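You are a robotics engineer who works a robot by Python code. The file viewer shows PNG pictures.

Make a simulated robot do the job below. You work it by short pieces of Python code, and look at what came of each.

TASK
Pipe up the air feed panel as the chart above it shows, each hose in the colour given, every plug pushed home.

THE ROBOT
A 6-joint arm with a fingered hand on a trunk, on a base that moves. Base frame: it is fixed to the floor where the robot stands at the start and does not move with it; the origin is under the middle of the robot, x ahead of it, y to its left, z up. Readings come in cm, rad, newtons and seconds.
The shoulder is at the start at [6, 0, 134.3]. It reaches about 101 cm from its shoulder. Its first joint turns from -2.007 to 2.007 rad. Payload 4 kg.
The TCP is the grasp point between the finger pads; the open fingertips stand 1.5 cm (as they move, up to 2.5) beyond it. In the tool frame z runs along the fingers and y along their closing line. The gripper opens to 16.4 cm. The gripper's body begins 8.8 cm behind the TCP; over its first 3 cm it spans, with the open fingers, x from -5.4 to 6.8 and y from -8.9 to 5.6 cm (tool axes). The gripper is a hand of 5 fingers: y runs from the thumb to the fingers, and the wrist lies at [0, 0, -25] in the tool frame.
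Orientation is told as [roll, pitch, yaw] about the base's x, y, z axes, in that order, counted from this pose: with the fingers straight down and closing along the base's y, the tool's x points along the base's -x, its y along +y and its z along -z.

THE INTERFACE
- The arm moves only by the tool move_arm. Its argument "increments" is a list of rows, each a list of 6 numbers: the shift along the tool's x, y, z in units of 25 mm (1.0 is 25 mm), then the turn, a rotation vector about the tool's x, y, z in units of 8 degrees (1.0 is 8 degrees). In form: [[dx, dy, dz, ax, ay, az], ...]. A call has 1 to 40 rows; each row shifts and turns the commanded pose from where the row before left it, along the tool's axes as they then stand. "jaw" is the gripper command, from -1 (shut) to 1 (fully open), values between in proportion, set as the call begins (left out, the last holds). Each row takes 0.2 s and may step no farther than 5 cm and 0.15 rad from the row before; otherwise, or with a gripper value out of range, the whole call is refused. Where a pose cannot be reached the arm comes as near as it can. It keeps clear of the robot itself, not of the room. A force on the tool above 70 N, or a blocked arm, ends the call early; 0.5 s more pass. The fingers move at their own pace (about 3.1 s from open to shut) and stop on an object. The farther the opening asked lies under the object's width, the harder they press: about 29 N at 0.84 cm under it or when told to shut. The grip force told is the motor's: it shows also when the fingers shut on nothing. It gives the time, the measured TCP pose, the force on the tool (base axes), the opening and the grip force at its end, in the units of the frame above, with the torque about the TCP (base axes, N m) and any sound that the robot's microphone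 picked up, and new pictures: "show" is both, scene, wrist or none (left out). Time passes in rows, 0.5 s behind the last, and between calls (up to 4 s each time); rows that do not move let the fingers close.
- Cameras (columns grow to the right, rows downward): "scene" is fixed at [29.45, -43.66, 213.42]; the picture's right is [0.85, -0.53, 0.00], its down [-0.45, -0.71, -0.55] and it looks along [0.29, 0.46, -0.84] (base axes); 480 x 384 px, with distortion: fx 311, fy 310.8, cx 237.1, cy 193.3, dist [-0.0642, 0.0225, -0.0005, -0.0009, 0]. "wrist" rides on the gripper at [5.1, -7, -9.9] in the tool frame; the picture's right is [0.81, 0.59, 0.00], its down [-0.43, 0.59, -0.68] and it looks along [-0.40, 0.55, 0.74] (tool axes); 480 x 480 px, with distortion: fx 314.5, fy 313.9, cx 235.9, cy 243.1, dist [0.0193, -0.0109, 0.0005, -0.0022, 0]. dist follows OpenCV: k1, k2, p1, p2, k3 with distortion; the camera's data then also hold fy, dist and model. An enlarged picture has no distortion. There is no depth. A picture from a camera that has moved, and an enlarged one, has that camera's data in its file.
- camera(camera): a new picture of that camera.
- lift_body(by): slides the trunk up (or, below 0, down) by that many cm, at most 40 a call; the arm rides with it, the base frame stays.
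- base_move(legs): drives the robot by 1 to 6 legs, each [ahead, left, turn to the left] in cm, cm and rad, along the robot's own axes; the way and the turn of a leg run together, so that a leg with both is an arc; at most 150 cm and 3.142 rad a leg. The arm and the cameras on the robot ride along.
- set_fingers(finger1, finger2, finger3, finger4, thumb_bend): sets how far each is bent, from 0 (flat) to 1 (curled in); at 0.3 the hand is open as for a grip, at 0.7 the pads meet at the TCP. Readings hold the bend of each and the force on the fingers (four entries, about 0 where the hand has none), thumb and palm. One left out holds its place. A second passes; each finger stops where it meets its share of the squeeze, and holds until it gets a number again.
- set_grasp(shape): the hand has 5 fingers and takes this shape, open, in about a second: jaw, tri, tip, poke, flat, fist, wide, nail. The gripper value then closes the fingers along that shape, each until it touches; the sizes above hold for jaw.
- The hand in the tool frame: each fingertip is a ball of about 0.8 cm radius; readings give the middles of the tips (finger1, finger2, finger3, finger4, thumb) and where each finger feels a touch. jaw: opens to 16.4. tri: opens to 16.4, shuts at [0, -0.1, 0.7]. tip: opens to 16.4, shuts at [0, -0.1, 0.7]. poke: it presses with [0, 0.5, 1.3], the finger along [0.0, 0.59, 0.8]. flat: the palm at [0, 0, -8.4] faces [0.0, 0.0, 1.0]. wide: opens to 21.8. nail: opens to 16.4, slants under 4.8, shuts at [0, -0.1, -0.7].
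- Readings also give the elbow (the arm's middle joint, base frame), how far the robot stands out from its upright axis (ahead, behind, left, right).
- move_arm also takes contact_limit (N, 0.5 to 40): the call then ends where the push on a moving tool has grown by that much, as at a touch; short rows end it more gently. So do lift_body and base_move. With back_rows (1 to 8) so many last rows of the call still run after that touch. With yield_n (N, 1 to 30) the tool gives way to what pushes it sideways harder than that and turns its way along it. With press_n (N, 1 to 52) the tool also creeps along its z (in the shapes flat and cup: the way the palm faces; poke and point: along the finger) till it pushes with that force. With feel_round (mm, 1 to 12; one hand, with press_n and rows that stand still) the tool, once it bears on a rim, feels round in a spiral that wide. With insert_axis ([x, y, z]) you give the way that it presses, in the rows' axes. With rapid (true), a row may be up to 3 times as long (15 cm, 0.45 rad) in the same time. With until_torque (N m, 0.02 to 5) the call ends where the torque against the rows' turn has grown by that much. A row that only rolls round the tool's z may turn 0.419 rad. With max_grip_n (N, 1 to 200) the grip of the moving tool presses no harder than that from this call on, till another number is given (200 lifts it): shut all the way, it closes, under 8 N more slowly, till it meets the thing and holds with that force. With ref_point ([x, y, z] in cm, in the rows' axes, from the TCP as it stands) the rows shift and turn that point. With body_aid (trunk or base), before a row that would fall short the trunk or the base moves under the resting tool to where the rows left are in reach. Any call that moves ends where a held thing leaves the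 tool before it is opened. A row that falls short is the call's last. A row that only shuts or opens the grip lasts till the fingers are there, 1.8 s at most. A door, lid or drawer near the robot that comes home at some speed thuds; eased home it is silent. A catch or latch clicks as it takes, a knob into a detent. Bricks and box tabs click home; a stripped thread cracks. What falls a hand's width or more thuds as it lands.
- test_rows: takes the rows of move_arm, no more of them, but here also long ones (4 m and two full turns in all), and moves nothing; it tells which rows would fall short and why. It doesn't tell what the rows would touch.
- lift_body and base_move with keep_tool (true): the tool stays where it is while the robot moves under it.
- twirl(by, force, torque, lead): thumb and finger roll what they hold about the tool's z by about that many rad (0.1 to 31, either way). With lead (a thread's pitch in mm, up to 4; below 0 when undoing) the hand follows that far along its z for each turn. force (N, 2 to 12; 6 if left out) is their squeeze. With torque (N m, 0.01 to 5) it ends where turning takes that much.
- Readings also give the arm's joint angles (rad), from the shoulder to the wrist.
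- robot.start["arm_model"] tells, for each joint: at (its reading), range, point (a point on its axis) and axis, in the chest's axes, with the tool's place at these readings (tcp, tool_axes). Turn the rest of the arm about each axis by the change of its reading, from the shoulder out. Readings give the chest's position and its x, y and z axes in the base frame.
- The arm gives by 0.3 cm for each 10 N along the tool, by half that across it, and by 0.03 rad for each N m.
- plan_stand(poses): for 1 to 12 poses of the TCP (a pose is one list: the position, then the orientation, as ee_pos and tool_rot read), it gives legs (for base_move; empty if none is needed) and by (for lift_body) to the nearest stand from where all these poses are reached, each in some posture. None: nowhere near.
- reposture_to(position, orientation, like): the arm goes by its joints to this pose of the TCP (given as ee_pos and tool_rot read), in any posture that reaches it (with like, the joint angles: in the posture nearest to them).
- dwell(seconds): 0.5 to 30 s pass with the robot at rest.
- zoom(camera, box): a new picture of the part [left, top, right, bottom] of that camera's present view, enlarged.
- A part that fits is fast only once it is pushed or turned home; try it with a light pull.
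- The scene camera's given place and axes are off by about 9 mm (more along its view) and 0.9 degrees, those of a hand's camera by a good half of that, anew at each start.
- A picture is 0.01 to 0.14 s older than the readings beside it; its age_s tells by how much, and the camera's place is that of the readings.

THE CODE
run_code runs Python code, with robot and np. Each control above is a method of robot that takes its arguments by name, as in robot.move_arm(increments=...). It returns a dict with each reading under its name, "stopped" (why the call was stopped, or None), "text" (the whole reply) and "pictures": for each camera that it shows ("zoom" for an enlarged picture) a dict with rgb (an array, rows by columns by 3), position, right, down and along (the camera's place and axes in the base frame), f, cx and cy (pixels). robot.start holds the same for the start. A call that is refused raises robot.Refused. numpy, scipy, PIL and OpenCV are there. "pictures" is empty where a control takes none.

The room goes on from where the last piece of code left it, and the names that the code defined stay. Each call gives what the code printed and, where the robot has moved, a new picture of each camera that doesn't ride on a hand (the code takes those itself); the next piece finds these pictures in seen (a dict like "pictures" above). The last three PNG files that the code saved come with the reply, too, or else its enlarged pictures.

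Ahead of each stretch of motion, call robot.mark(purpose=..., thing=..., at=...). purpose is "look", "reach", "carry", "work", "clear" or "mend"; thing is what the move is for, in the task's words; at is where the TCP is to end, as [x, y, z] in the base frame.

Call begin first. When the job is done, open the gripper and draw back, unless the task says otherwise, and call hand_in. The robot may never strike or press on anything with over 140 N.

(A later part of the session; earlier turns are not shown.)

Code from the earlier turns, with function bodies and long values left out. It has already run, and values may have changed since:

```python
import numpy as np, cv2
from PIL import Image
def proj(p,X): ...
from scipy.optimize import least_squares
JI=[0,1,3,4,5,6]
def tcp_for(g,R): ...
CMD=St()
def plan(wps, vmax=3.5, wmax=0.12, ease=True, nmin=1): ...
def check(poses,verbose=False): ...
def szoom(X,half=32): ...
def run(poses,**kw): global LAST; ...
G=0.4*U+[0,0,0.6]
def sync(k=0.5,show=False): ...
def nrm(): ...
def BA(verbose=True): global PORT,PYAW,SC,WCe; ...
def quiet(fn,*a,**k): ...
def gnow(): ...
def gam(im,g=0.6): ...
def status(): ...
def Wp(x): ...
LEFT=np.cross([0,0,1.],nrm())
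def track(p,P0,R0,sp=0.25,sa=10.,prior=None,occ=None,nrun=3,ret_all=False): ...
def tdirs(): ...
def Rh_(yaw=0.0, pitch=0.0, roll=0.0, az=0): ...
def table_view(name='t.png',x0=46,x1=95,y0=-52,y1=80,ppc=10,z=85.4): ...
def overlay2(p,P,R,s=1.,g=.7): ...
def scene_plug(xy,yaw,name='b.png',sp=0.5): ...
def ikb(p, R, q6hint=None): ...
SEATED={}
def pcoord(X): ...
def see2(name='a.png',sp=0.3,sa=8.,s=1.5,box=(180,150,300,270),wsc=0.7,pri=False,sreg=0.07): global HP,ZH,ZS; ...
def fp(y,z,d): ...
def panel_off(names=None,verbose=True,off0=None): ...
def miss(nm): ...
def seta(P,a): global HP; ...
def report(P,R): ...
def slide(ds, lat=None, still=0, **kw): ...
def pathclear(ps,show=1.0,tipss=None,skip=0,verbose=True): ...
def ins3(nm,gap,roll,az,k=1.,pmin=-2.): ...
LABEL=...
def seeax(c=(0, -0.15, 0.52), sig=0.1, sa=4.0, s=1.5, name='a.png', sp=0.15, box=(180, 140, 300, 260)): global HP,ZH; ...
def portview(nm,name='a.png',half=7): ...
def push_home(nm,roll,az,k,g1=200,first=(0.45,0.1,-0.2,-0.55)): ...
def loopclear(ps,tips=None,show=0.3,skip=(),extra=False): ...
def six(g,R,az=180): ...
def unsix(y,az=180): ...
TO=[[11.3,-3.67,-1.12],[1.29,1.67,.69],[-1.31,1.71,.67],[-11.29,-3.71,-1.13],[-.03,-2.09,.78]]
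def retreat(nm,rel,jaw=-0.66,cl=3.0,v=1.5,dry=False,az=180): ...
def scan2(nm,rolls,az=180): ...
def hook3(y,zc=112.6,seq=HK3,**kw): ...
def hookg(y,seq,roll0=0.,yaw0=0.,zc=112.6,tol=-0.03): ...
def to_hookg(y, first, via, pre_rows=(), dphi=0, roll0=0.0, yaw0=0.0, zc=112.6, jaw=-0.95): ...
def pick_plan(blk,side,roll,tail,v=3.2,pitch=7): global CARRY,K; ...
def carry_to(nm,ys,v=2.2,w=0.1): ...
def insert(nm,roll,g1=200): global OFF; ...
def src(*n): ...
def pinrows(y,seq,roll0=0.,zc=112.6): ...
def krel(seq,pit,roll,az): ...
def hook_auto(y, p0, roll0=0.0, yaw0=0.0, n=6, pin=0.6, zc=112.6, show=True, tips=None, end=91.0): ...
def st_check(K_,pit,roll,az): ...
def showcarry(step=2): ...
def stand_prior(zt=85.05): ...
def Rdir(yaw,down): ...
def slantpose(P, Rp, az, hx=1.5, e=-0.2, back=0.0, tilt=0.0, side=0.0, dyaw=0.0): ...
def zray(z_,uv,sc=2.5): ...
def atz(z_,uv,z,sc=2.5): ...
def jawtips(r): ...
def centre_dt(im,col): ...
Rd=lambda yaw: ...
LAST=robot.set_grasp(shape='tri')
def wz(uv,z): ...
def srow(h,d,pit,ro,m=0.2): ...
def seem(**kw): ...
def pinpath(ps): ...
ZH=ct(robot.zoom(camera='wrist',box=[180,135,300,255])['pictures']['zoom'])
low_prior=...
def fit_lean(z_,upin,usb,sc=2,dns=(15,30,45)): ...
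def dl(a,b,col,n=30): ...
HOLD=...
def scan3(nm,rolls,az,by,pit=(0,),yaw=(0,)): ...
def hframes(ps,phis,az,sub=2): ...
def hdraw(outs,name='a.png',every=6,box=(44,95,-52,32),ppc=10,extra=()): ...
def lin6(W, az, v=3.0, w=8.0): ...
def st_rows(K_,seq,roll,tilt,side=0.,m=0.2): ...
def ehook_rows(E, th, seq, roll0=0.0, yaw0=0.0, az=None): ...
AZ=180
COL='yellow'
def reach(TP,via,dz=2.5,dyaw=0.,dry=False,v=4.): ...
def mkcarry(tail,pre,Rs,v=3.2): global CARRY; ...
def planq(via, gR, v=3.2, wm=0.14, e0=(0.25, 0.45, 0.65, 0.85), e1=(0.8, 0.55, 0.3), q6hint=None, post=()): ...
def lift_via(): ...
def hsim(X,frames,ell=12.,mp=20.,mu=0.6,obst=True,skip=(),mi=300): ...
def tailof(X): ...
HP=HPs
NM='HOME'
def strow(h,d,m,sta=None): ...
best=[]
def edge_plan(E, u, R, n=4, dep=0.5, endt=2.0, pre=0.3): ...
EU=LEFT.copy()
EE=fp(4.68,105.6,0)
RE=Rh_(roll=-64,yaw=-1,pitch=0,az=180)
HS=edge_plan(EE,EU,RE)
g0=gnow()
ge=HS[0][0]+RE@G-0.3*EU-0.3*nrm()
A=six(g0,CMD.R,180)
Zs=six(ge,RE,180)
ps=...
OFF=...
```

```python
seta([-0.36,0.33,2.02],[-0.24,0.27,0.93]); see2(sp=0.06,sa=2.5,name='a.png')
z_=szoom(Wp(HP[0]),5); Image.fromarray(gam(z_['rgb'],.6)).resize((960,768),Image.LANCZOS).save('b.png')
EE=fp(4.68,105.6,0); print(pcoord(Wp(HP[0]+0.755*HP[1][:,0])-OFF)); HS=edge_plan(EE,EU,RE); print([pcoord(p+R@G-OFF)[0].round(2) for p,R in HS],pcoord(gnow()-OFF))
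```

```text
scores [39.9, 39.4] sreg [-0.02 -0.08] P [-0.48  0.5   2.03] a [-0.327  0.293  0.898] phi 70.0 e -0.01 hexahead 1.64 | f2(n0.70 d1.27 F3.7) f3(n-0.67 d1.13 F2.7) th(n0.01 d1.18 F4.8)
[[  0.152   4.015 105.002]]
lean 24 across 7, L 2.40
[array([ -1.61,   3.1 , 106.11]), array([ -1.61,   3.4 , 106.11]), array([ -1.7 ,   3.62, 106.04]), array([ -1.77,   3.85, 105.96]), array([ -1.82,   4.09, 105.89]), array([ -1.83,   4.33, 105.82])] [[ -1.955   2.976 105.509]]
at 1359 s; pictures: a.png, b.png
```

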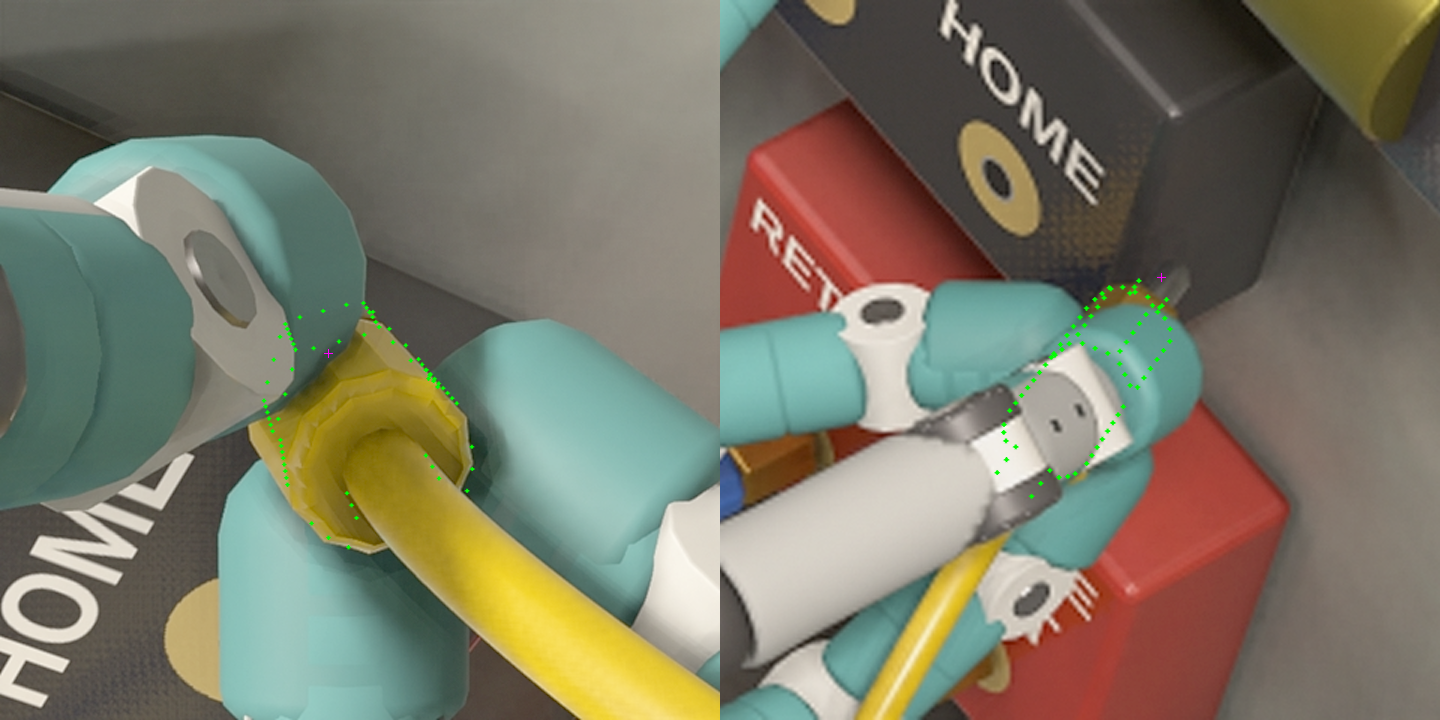

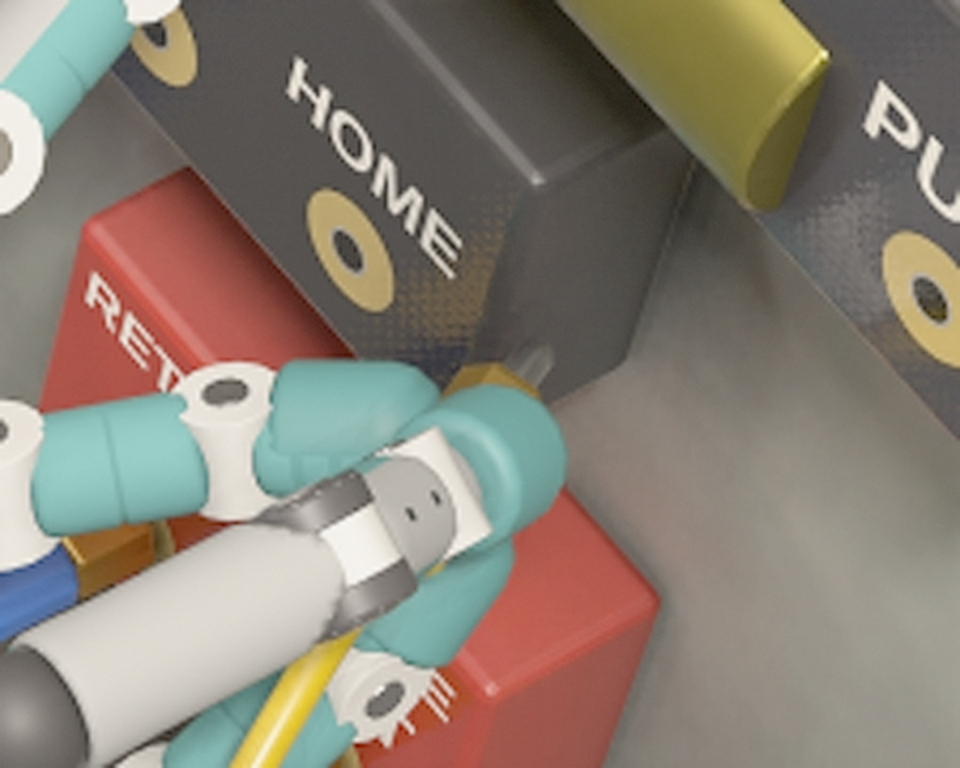

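```python
EE=fp(4.68,105.05,0); HS=edge_plan(EE,EU,RE,endt=3.); pathclear(HS,0.8,(None,))
quiet(run,HS,jaw=-1,max_grip_n=7.5); status(); tdirs(); seta([-0.1,0.05,2.15],[-0.05,0.06,1]); see2(sp=0.15,sa=6)
```

```text
lean 24 across 7, L 2.40
clear {'f4-BARREL3': (0.5, 0), 'f4-BARREL2': (0.55, 0), 'f3-MAIN': (0.79, 1)}
t 1360.2 tcp [ 88.06   4.18 105.24] F [-0.5 -1.3  0.3] ff [0.1, 3.4, 2.8, 0.0, 5.7] w 1.29  
    f2 [0.82 1.03 0.52]>[-0.56 -0.4  -0.02] | f3 [-0.67  1.05  0.6 ]>[ 0.36 -0.58 -0.02] | th [ 0.05 -1.2   0.47]>[-0.04  0.54  0.1 ]
scores [40.2, 40.2] sreg [0.04 0.02] P [-0.39  0.87  1.66] a [-0.263  0.479  0.838] phi 72.6 e -0.09 hexahead 1.53 | f2(n0.81 d1.16 F3.4) f3(n-0.59 d0.84 F2.8) th(n0.06 d1.22 F5.7)
at 1360 s; pictures: scene, a.png
```

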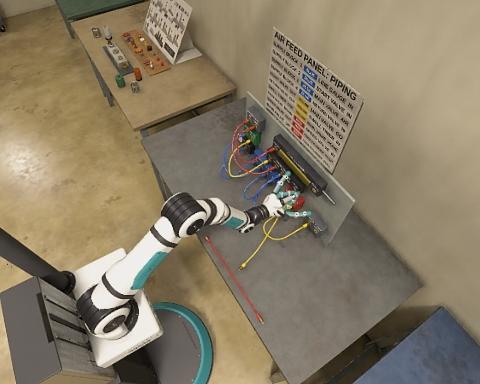

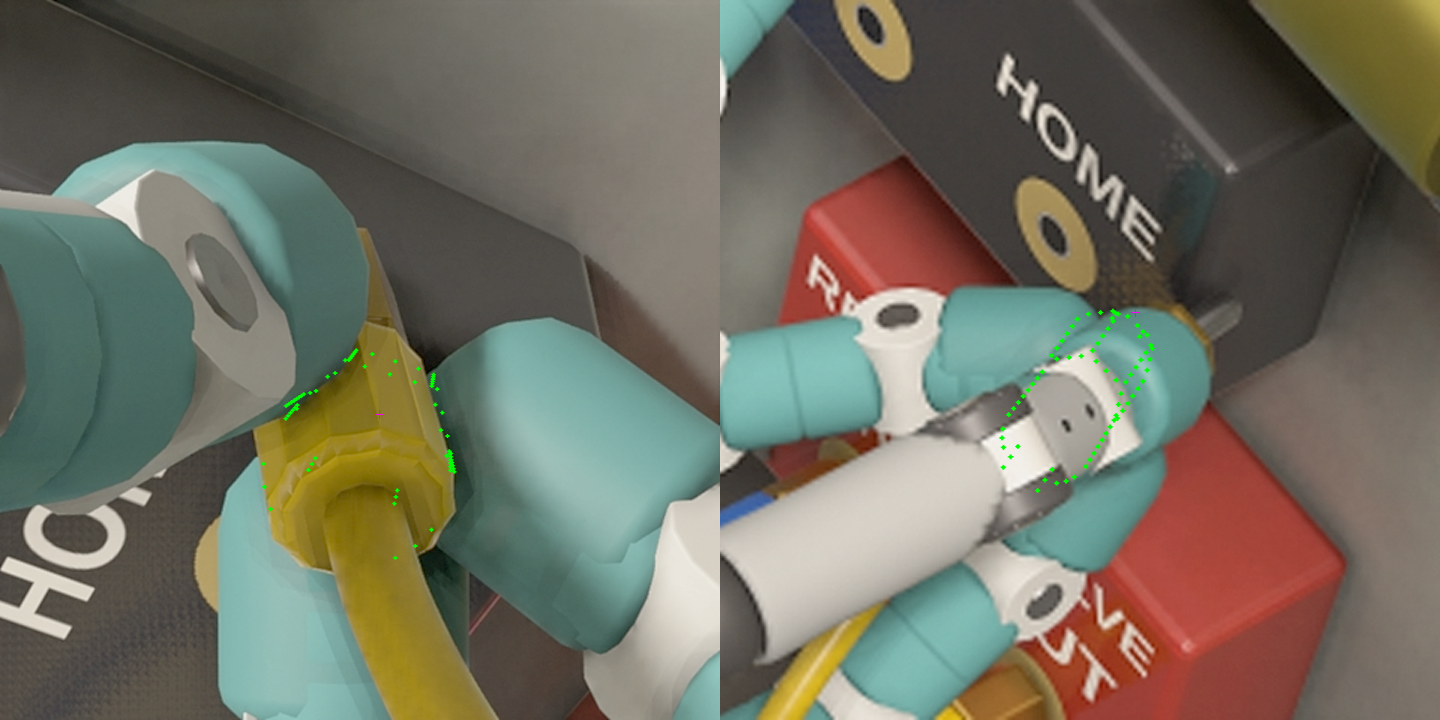

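```python
seta([-0.15,-0.05,2.1],[-0.1,0.02,1]); seeax(c=(0.03,-0.1,0.52),sig=0.1,sa=5,name='b.png'); see2(sp=0.05,sa=2.5); print(pcoord(Wp(HP[0]+0.755*HP[1][:,0])-OFF))
```

```text
scores [26.5, 26.3, 26.2] P [-0.18 -0.15  2.1 ] a [-0.154  0.048  0.987] phi 81.1 e 0.00 hexahead 1.59 | f2(n0.74 d1.46 F3.4) f3(n-0.72 d1.45 F2.8) th(n-0.02 d0.98 F5.7)
scores [36.9, 34.8] sreg [-0.02  0.02] P [-0.17 -0.04  1.97] a [-0.171  0.117  0.978] phi 80.1 e 0.02 hexahead 1.47 | f2(n0.73 d1.45 F3.4) f3(n-0.72 d1.43 F2.8) th(n-0.04 d0.98 F5.7)
[[  0.26    4.662 105.178]]
at 1360 s; pictures: b.png, a.png
```

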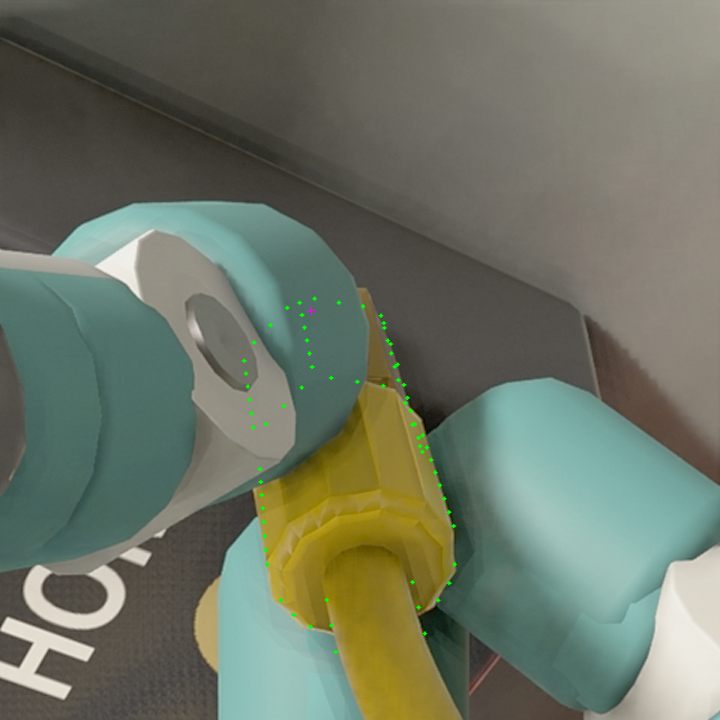

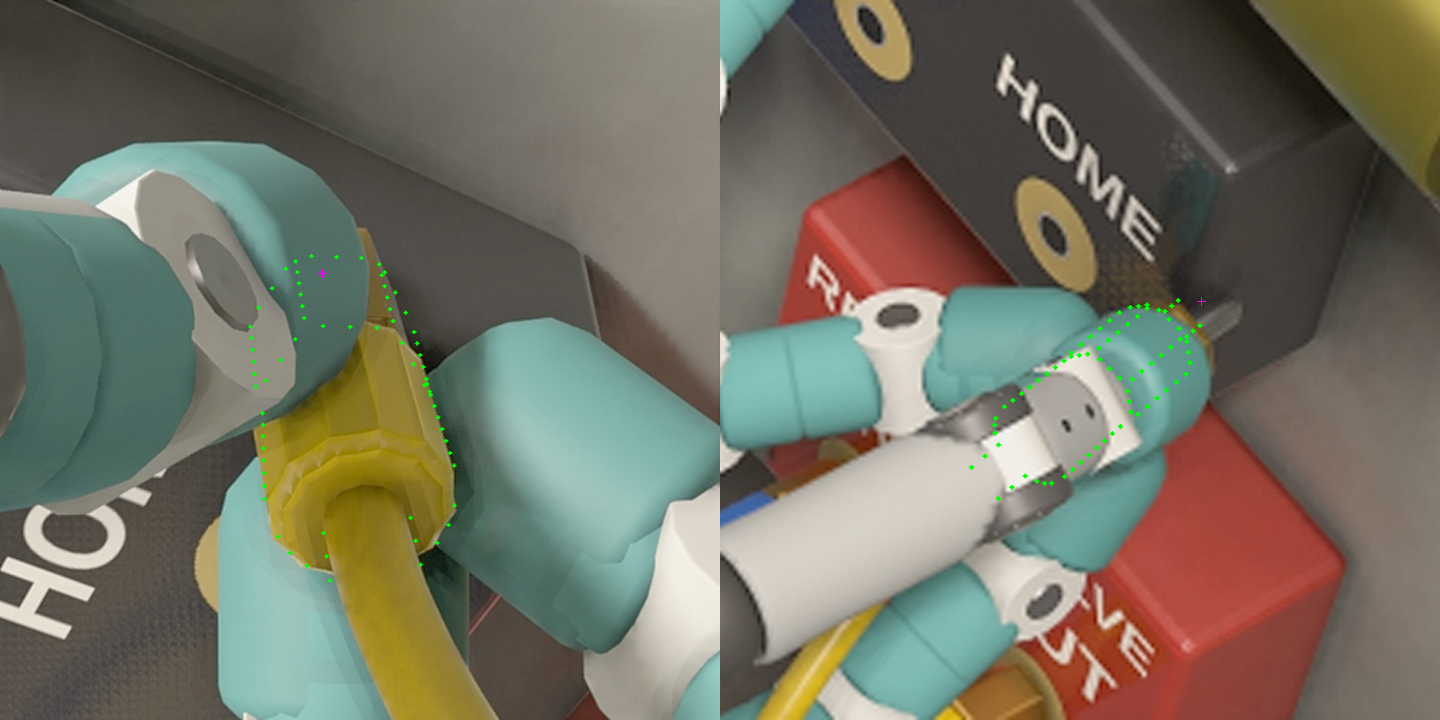

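```python
def two_pt(upin,uback,c=(0.03,-0.12,0.52),s=1.5):
    # upin, uback: pixels in the picture that see2 saves
    s2=s*480/ZS['rgb'].shape[0]; up=np.array([upin[0]-720+int(60*s),upin[1]])/s2; ub=np.array(uback)/s; c=np.array(c)
    def f(x):
        P=x[:3]; a=np.r_[x[3:5],1]; a/=np.linalg.norm(a); d=c-P; d-=(d@a)*a
        return np.r_[(proj(ZS,P+0.97*a)[0]-up)/2.5,(proj(ZH,P-2.97*a)[0]-ub)/3,d/0.08]
    r=least_squares(f,np.r_[HP[0],0,0]); seta(r.x[:3],np.r_[r.x[3:5],1]); print(r.fun.round(1),end=' '); report(*HP)
    Image.fromarray(np.hstack([overlay2(ZH,*HP,s,.6),overlay2(ZS,*HP,s2,.75)[:int(480*s),int(60*s):int(540*s)]])).save('a.png')
two_pt((1238,310),(367,505)); print(pcoord(Wp(HP[0]+0.755*HP[1][:,0])-OFF))
```

```text
[ 0.  -0.4 -0.3  0.2 -1.2 -0.3 -0. ] P [ 0.05 -0.08  2.36] a [-0.041  0.011  0.999] phi 87.7 e 0.06 hexahead 1.84 | f2(n0.69 d1.32 F3.4) f3(n-0.79 d1.39 F2.8) th(n-0.08 d1.11 F5.7)
[[  0.661   4.32  105.141]]
at 1360 s; pictures: a.png
```

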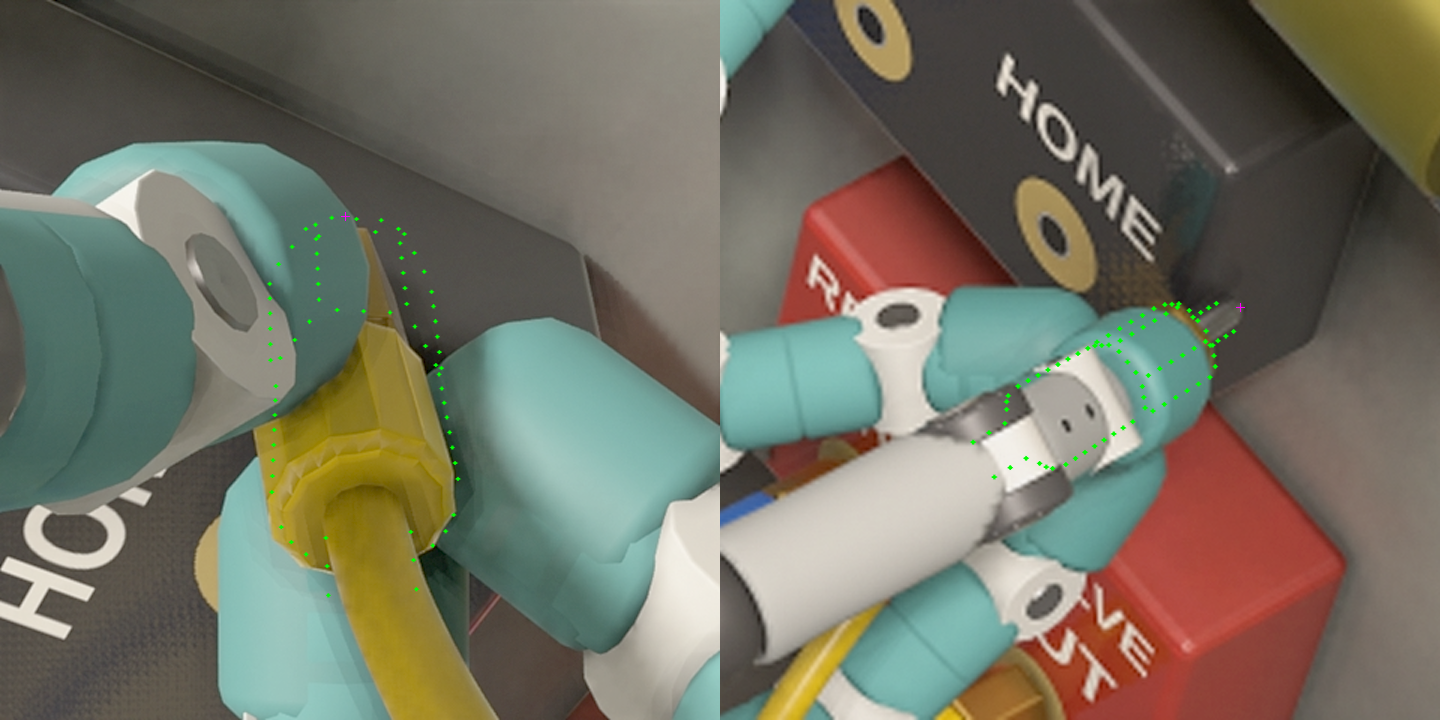

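```python
seta([-0.03,-0.27,2.3],[-0.08,-0.09,1]); see2(sp=0.06,sa=2.5,wsc=1.0); print(pcoord(Wp(HP[0]+0.755*HP[1][:,0])-OFF))
```

```text
scores [40.9, 40.9] sreg [0.02 0.01] P [-0.03 -0.47  2.21] a [-0.072 -0.117  0.991] phi 85.9 e 0.03 hexahead 1.74 | f2(n0.73 d1.48 F3.4) f3(n-0.75 d1.53 F2.8) th(n-0.04 d0.93 F5.7)
[[  0.508   4.201 105.63 ]]
at 1360 s; pictures: a.png
```

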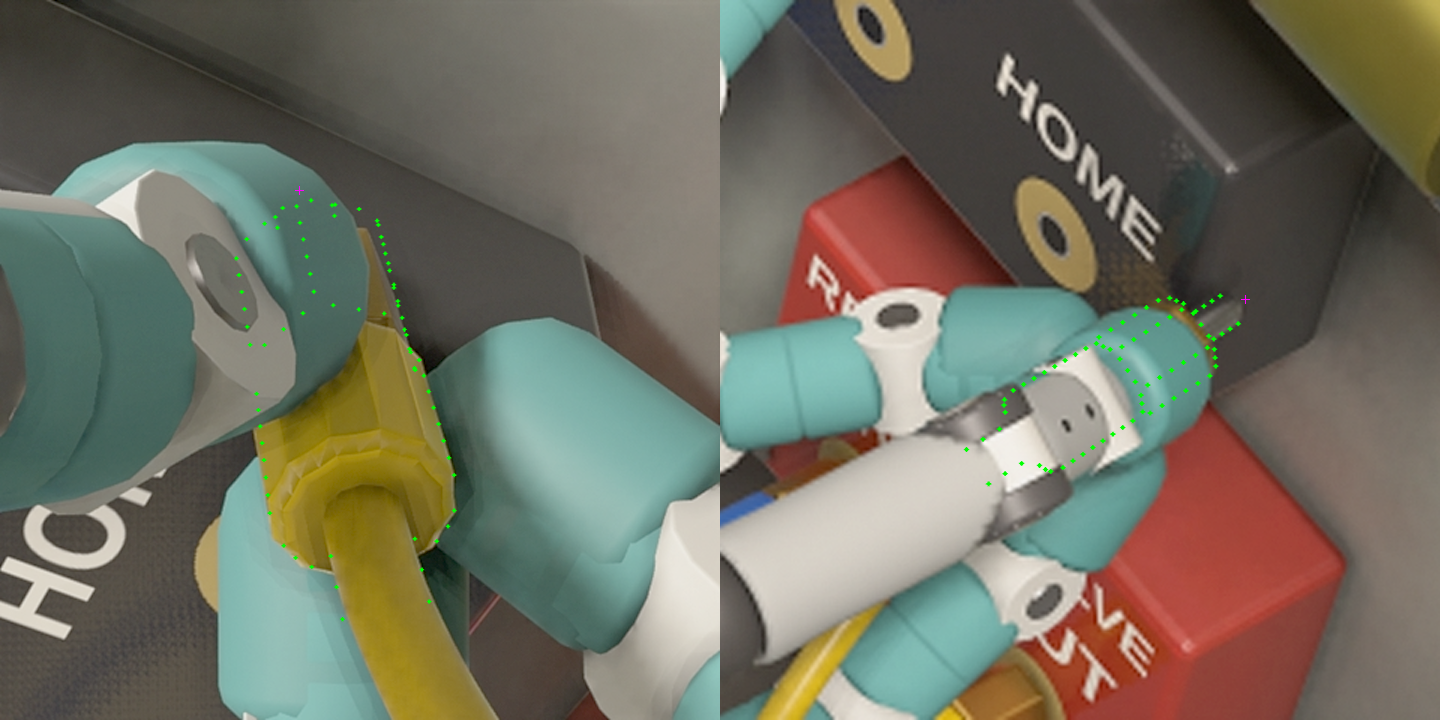

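```python
quiet(run,[(CMD.p-0.05*LEFT,CMD.R.copy())]*2,max_grip_n=16); status(); tdirs()
seta([-0.05,-0.33,2.22],[-0.075,-0.08,1]); see2(sp=0.08,sa=3,wsc=1.0,name='c.png')
ROLL=-60; scan2(NM,[-50,-55,-60,-64],AZ); Zs=six(*ins3(NM,1.0,ROLL,AZ,1),AZ); A=six(gnow(),CMD.R,AZ); print(A.round(1),Zs.round(1))
A1=A+[-1.5,-0.1,0,0,0,0]; ps,ok=carry_to(NM,[A1,0.5*A1+0.5*Zs+[-0.3,0,0,0,0,0],Zs],v=1.5); print(ok)
```

```text
t 1360.8 tcp [ 88.06   4.13 105.24] F [ 0.7 -1.1  0.3] ff [0.0, 7.3, 7.5, 0.1, 11.8] w 1.21  
    f2 [0.69 1.01 0.48]>[-0.3  -0.47  0.05] | f3 [-0.67  1.05  0.6 ]>[ 0.39 -0.46  0.02] | th [ 0.01 -1.08  0.5 ]>[-0.03  0.37  0.01]
scores [45.8, 45.8] sreg [-0.   -0.02] P [-0.02 -0.62  2.12] a [-0.075 -0.189  0.979] phi 85.6 e 0.09 hexahead 1.69 | f2(n0.58 d1.41 F7.3) f3(n-0.76 d1.56 F7.5) th(n-0.09 d0.76 F11.8)
-50 [ -12.   52.   94.   10.  -46. -146.] m26 {'f4-CYL': 0.17, 'f4-BARREL3': 0.34, 'f4-BARREL2': 0.74} loops {}
-55 [ -12.   52.   94.   12.  -45. -152.] m20 {'f4-CYL': 0.61} loops {}
-60 [ -13.   52.   94.   14.  -45. -158.] m14 {} loops {}
-64 [ -13.   52.   94.   16.  -45. -163.] m9 {'f4-MAIN': 0.5} loops {}
[ 88.7   4.  105.4 -64.    0.   -1. ] [ 86.9   7.2 104.1 -60.   11.5   1.7]
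rows 6 margin 12 deg, max dq 0.09, min|q5| 47, end q [ -13.   50.   98.   14.  -47. -158.]
clear {}
loops {}
True
at 1361 s; pictures: scene, c.png
```

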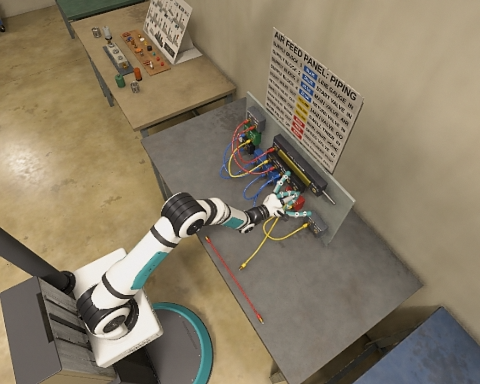

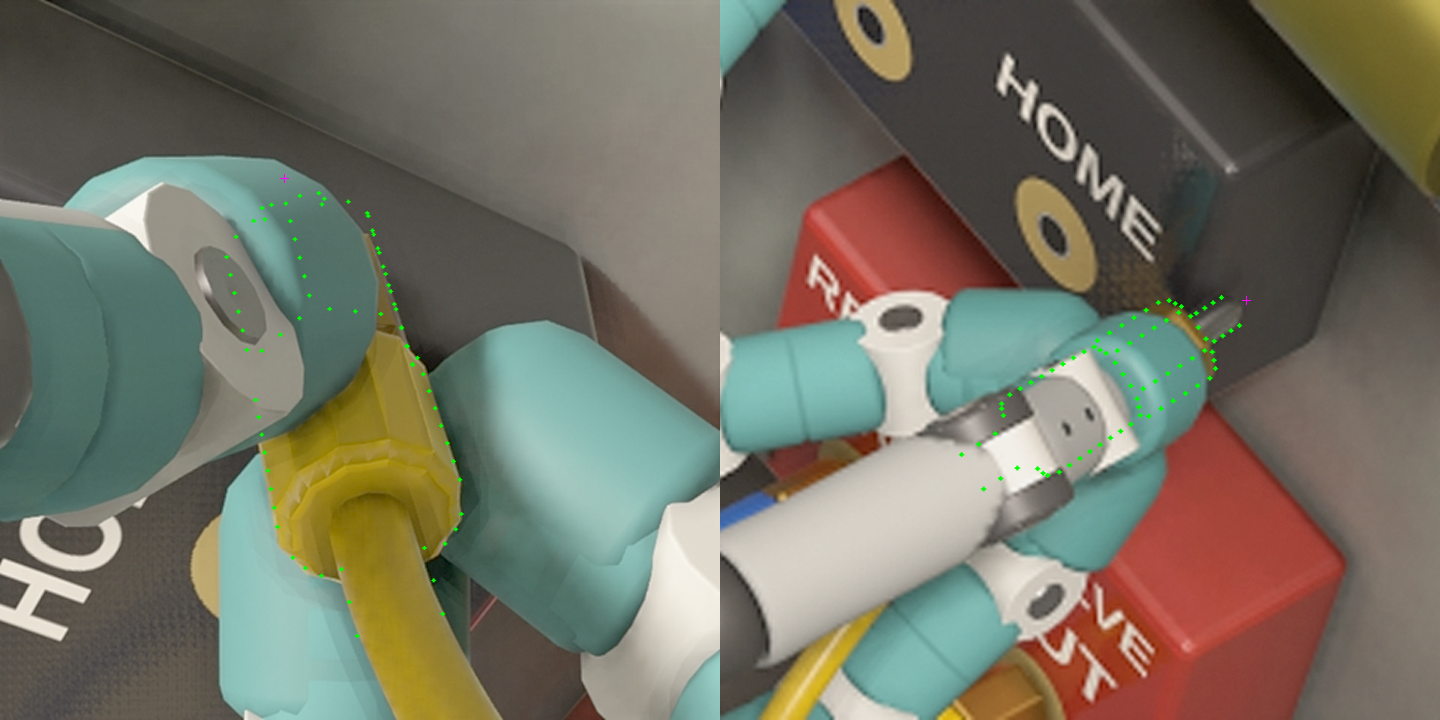

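```python
seta([-0.08,-0.22,2.27],[-0.075,-0.085,0.99]); ROLL=-52; scan2(NM,[-45,-48,-52,-56],AZ); Zs=six(*ins3(NM,1.0,ROLL,AZ,1),AZ)
ps,ok=carry_to(NM,[A1,0.5*A1+0.5*Zs+[-0.3,0,0,0,0,0],Zs],v=1.5)
if ok:
    robot.mark(purpose='carry',thing='yellow hose plug to '+LABEL[NM],at=list(map(float,ps[-1][0])))
    quiet(run,ps); status(); tdirs(); sync(0.5); OFF=panel_off(); H1=HP; see2(sp=.06,sa=2.5,pri=True,wsc=1.0); miss(NM)
    z_=szoom(PORT[NM]-1.5*nrm(),6); Image.fromarray(gam(z_['rgb'],.7)).resize((960,768),Image.LANCZOS).save('b.png')
```

```text
-45 [ -13.   54.   93.   15.  -52. -143.] m29 {'f4-BARREL3': -0.27, 'f4-CYL': 0.05, 'f4-BARREL2': 0.1, 'f4-BARREL': 0.65} loops {}
-48 [ -13.   54.   93.   16.  -52. -147.] m25 {'f4-BARREL3': -0.04, 'f4-CYL': 0.14, 'f4-BARREL2': 0.33} loops {}
-52 [ -14.   55.   93.   17.  -52. -151.] m21 {'f4-BARREL3': 0.3, 'f4-CYL': 0.34, 'f4-BARREL2': 0.68} loops {}
-56 [ -14.   55.   93.   18.  -52. -155.] m17 {'f4-CYL': 0.64, 'f4-BARREL3': 0.68} loops {}
rows 6 margin 12 deg, max dq 0.06, min|q5| 55, end q [ -14.   53.   98.   17.  -55. -150.]
clear {}
loops {}
t 1362.4 tcp [ 86.2    7.16 104.21] F [ 0.3  0.5 -0.4] ff [0.1, 7.4, 7.7, 0.0, 11.9] w 1.21  
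    f2 [0.69 1.01 0.48]>[-0.35 -0.42  0.04] | f3 [-0.67  1.05  0.6 ]>[ 0.38 -0.49  0.  ] | th [ 0.01 -1.08  0.5 ]>[-0.05  0.38  0.01]
UP [-0.13 -0.17  0.22] 46% | HOME [-0.   -0.07  0.19] 62% => off [-0.08 -0.13  0.21] sd [0.15 0.12 0.07]
scores [47.3, 47.2] sreg [-0.06  0.1 ] P [-0.26 -0.17  2.34] a [-0.116 -0.082  0.99 ] phi 83.3 e -0.05 hexahead 1.85 | f2(n0.72 d1.25 F7.4) f3(n-0.61 d1.24 F7.7) th(n0.05 d1.06 F11.9)
pin end: gap 0.94 left 0.06 up 0.08 | tilt left 2.0 up 1.3
at 1362 s; pictures: scene, a.png, b.png
```

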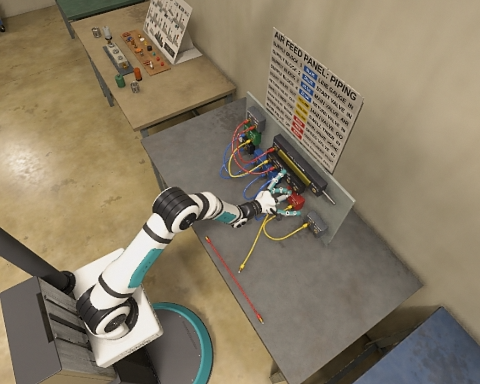

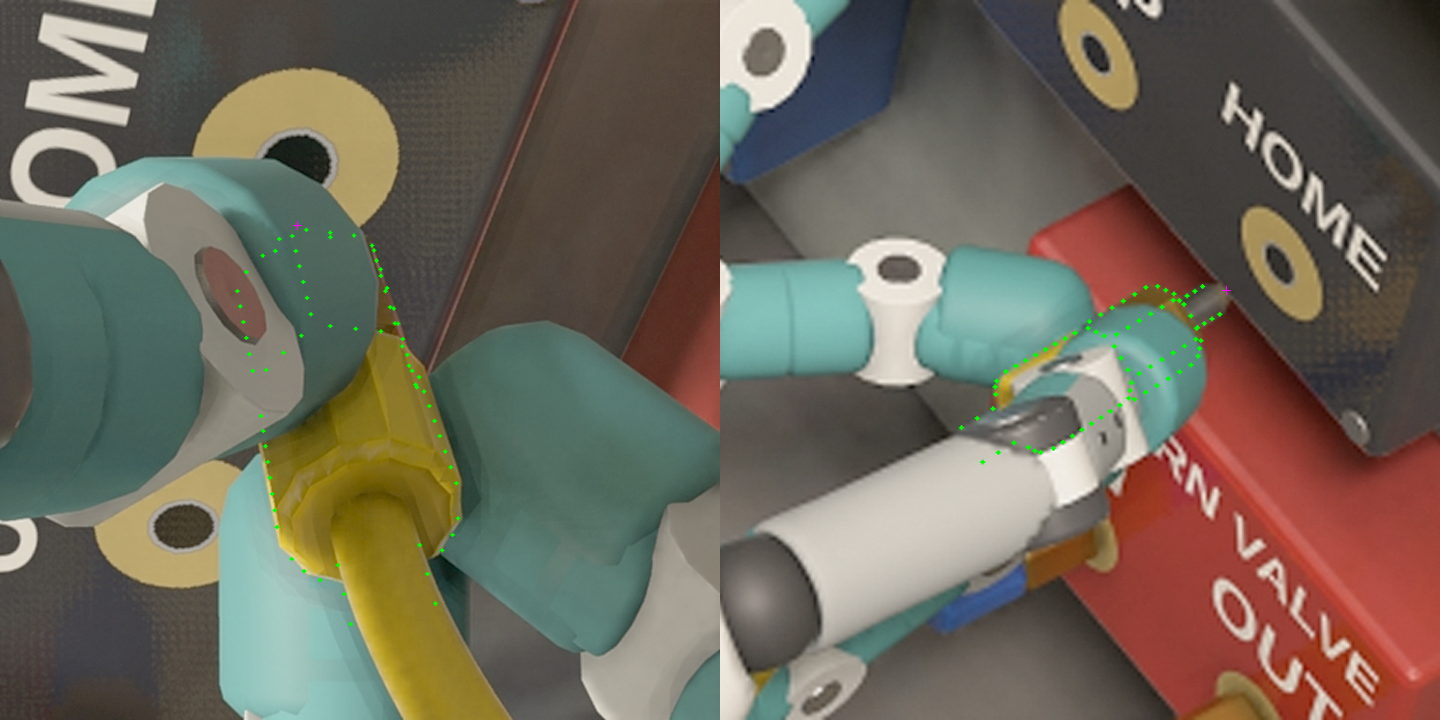

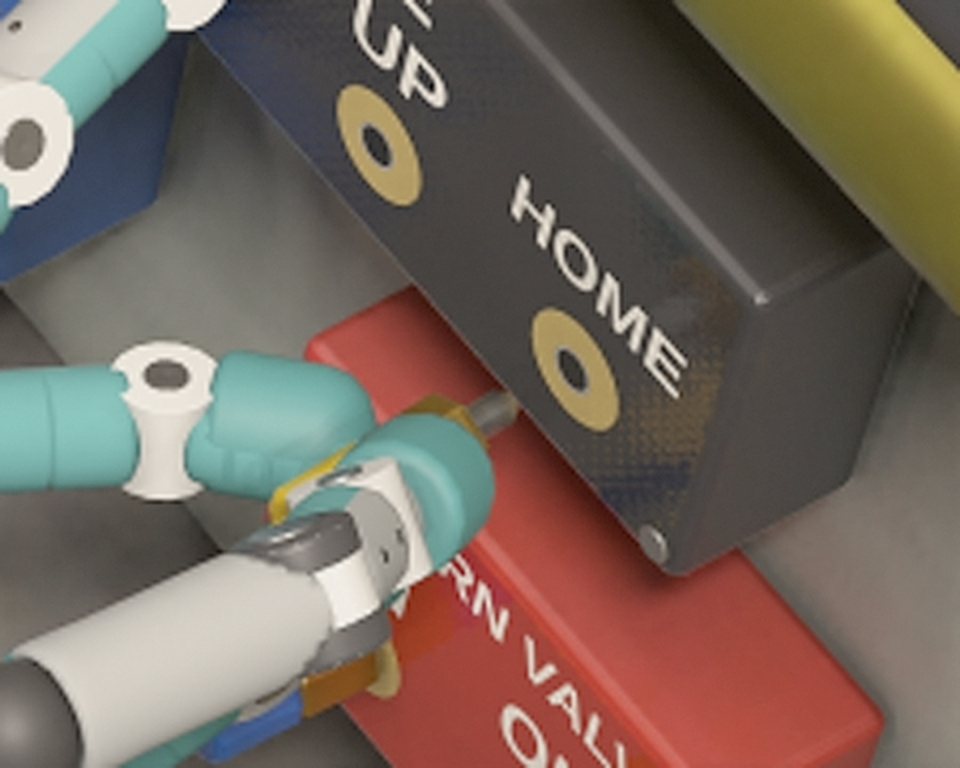

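```python
seta([-0.22,-0.18,2.33],[-0.105,-0.082,0.99]); ROLL=-54; scan2(NM,[ROLL],AZ)
ok=push_home(NM,ROLL,AZ,1,g1=200,first=(0.6,0.3,0.05,-0.25,-0.55)); print(ok); portview(NM,'b.png',half=10); table_view('c.png',y0=-35,y1=35,ppc=12)
```

```text
-54 [ -14.   54.   93.   20.  -51. -155.] m17 {'f4-CYL': 0.42, 'f4-BARREL3': 0.59} loops {}
t 1363.7 tcp [ 87.68   7.18 104.26] F [-2.1  0.3 -1.7] ff [0.0, 14.8, 15.4, 0.0, 23.9] w 1.22  
t 1364.9 tcp [ 88.73   7.19 104.26] F [-9.5 -1.2 -0.2] ff [0.1, 16.1, 16.7, 0.1, 28.2] w 1.29  ['heard: snap']
t 1365.2 tcp [ 88.93   7.2  104.26] F [-11.8  -1.3  -0.2] ff [0.0, 16.4, 17.3, 0.0, 28.5] w 1.29  
t 1365.6 tcp [ 89.13   7.2  104.26] F [-16.9  -1.1  -0.5] ff [0.0, 17.4, 17.6, 0.0, 30.2] w 1.3  
t 1366.3 tcp [ 88.11   7.19 104.26] F [ 2.1  0.4 -1.5] ff [0.0, 15.7, 16.1, 0.1, 25.4] w 1.29  
gap at the pull -0.98
True
at 1366 s; pictures: scene, b.png, c.png
```

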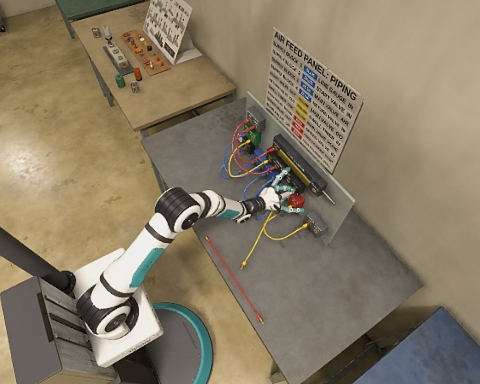

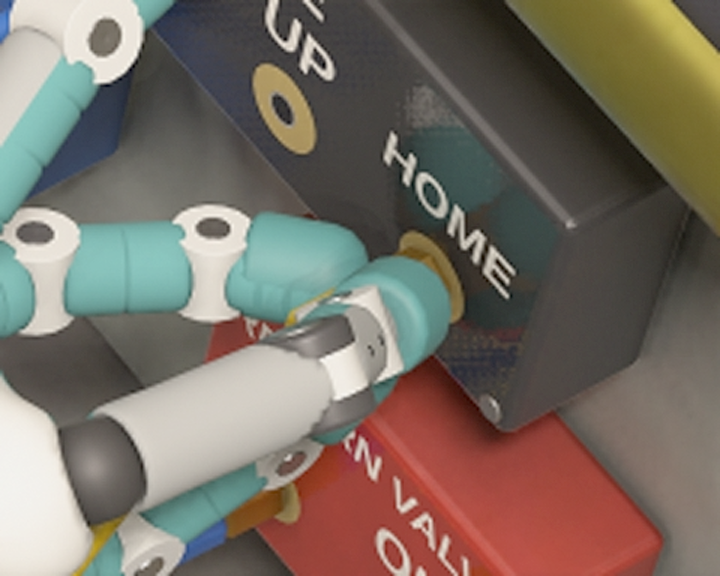

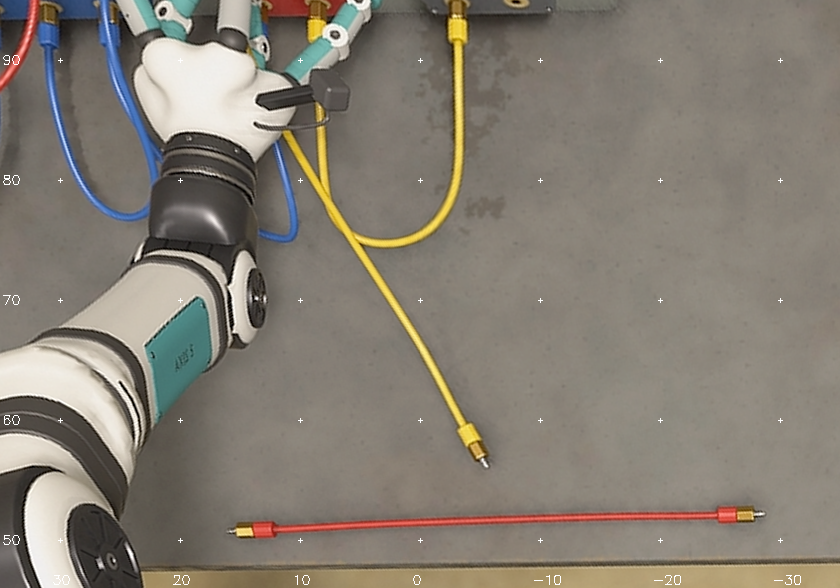

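```python
rel=[[-3.2,0,0.15,0,0,0],[-8,1.3,2.2,2,4,0],[-15,0.5,6,14,14,0]]
retreat(NM,rel,az=AZ); table_view('c.png',y0=-35,y1=35,ppc=12); portview(NM,'a.png',half=30); print(np.degrees(LAST['joint angles']).round(0))
```

```text
rows 14 margin 17 deg, max dq 0.05, min|q5| 40, end q [ -19.   26.  123.   31.  -40. -147.]
clear {'f4-BARREL': (-0.08, 0), 'f4-BARREL2': (0.27, 0)}
loops {}
not run
[ -14.   54.    0.   93.   20.  -51. -155.]
at 1366 s; pictures: c.png, a.png
```

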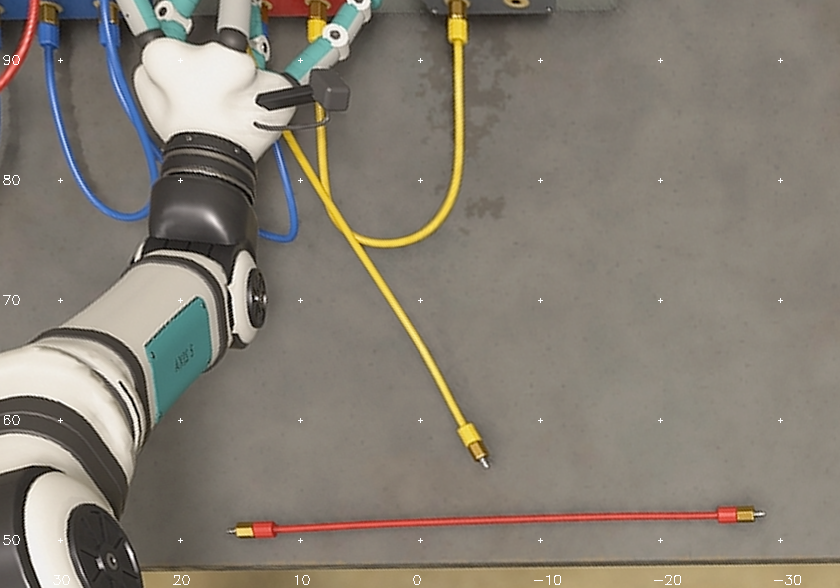

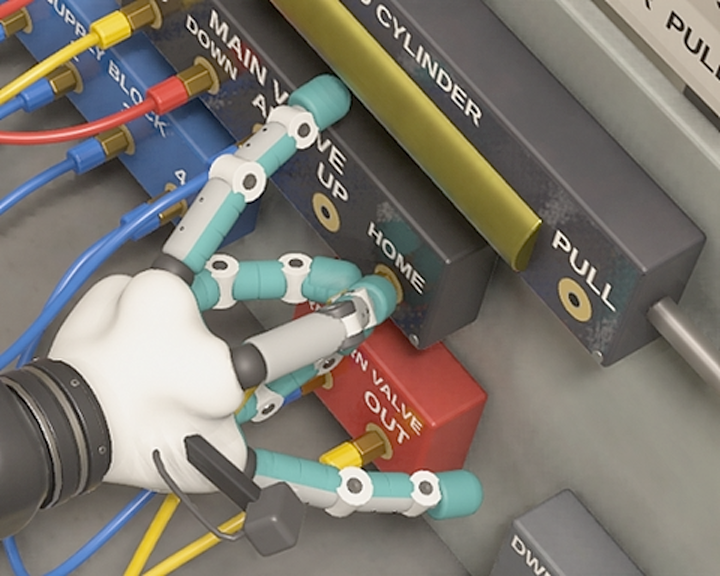

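```python
def retreat2(nm,rel0,rel,jaw=-0.66,cl=3.0,v=1.5,dry=False):
    SEATED[nm]=COL; A=six(gnow(),CMD.R,AZ); g,R=unsix(A+rel0,AZ); first=(tcp_for(g,R),R); p0,R0_=CMD.p.copy(),CMD.R.copy(); CMD.p,CMD.R=first
    try: ps=plan([unsix(A+y,AZ) for y in np.array(rel,float)],v,0.09,True)
    finally: CMD.p,CMD.R=p0,R0_
    m=check(ps); c=pathclear([first]+ps,0.5,(TO,)); loopclear([first]+ps,TO,0.1)
    if dry or m<0.02 or c<-0.05: print('not run'); return
    robot.mark(purpose='clear',thing=COL+' hose plug',at=list(map(float,ps[-1][0])))
    quiet(run,[first]*3,jaw=jaw); status()
    while LAST['grip_width']<16.4*(1+jaw)/2-0.7: slide([0.],still=0)
    quiet(run,ps,**({'contact_limit':cl} if cl else {})); status()
retreat2(NM,np.array([0.03,0,0,-1.5,-2,0]),[[-3.2,0,0.15,-1,-1,0],[-8,1.3,2.2,2,4,-2],[-15,0,6,14,14,-8]])
table_view('c.png',y0=-35,y1=35,ppc=12); portview(NM,'a.png',half=30); print(np.degrees(LAST['joint angles']).round(0))
```

```text
rows 14 margin 16 deg, max dq 0.06, min|q5| 43, end q [ -23.   27.  121.   46.  -43. -155.]
clear {'f4-BARREL': (-0.05, 0), 'f4-BARREL2': (0.24, 0)}
loops {}
t 1367.4 tcp [ 88.14   7.18 104.23] F [ 1.  -0.3 -0.4] ff [0.1, 0.0, 0.1, 0.1, 0.1] w 2.81  
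t 1374.5 tcp [ 73.15   7.31 110.44] F [ 2.  -0.2  0.5] ff [0.0, 0.0, 0.0, 0.0, 0.0] w 2.76  
[ -23.   27.    0.  121.   46.  -43. -154.]
at 1374 s; pictures: scene, c.png, a.png
```

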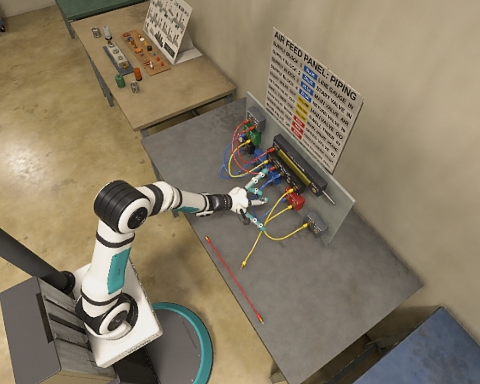

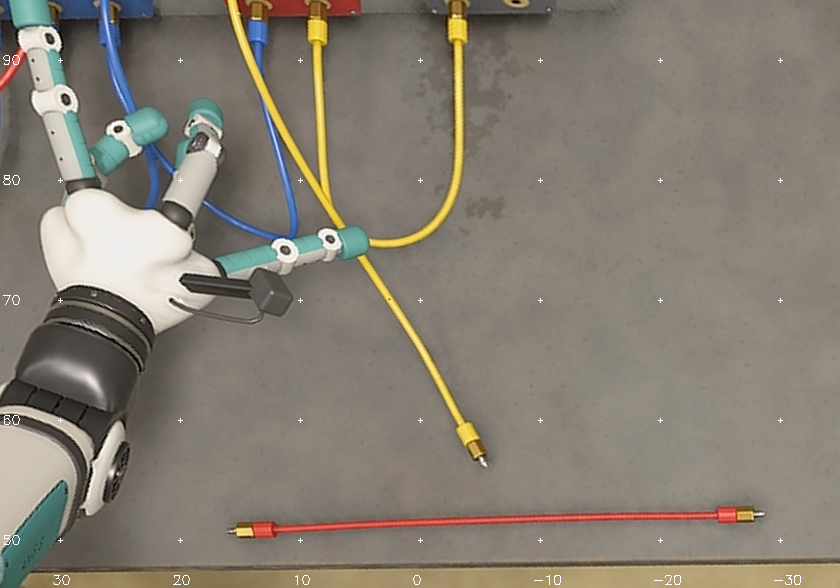

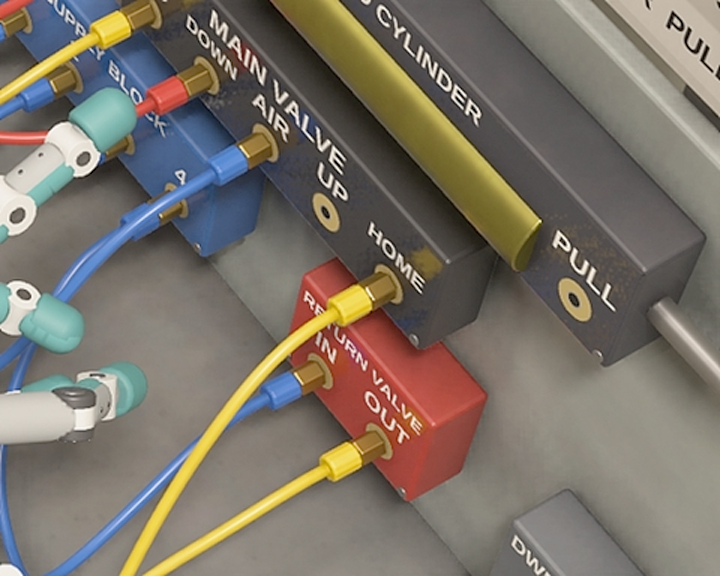

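```python
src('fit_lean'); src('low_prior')
TP=scene_plug((57.1,-5.0),204,name='a.png')
z2=szoom(TP[0]-1.5*TP[1][:,0],8); s,P_,R_=track(z2,*TP,0.3,10,low_prior); a=R_[:,0]; print(s,P_,np.degrees(np.arctan2(a[1],a[0])),np.degrees(np.arcsin(-a[2]))); Image.fromarray(overlay2(z2,P_,R_,2)).save('b.png')
```

```text
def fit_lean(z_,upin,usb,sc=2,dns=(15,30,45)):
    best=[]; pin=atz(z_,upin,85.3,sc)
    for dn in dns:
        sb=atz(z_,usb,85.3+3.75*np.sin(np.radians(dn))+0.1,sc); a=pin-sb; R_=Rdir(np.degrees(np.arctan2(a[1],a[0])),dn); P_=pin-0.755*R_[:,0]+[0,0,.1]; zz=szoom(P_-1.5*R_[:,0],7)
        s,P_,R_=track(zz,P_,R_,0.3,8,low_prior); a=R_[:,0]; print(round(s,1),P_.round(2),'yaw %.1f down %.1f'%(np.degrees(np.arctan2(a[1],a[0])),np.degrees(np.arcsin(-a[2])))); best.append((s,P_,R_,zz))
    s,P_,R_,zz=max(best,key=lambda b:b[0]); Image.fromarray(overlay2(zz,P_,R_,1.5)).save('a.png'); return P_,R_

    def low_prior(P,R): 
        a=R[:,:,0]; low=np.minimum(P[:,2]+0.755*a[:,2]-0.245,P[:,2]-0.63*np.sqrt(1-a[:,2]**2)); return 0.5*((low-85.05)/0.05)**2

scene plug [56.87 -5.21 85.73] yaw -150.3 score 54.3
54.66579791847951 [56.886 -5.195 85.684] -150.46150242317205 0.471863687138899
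at 1374 s; pictures: a.png, b.png
```

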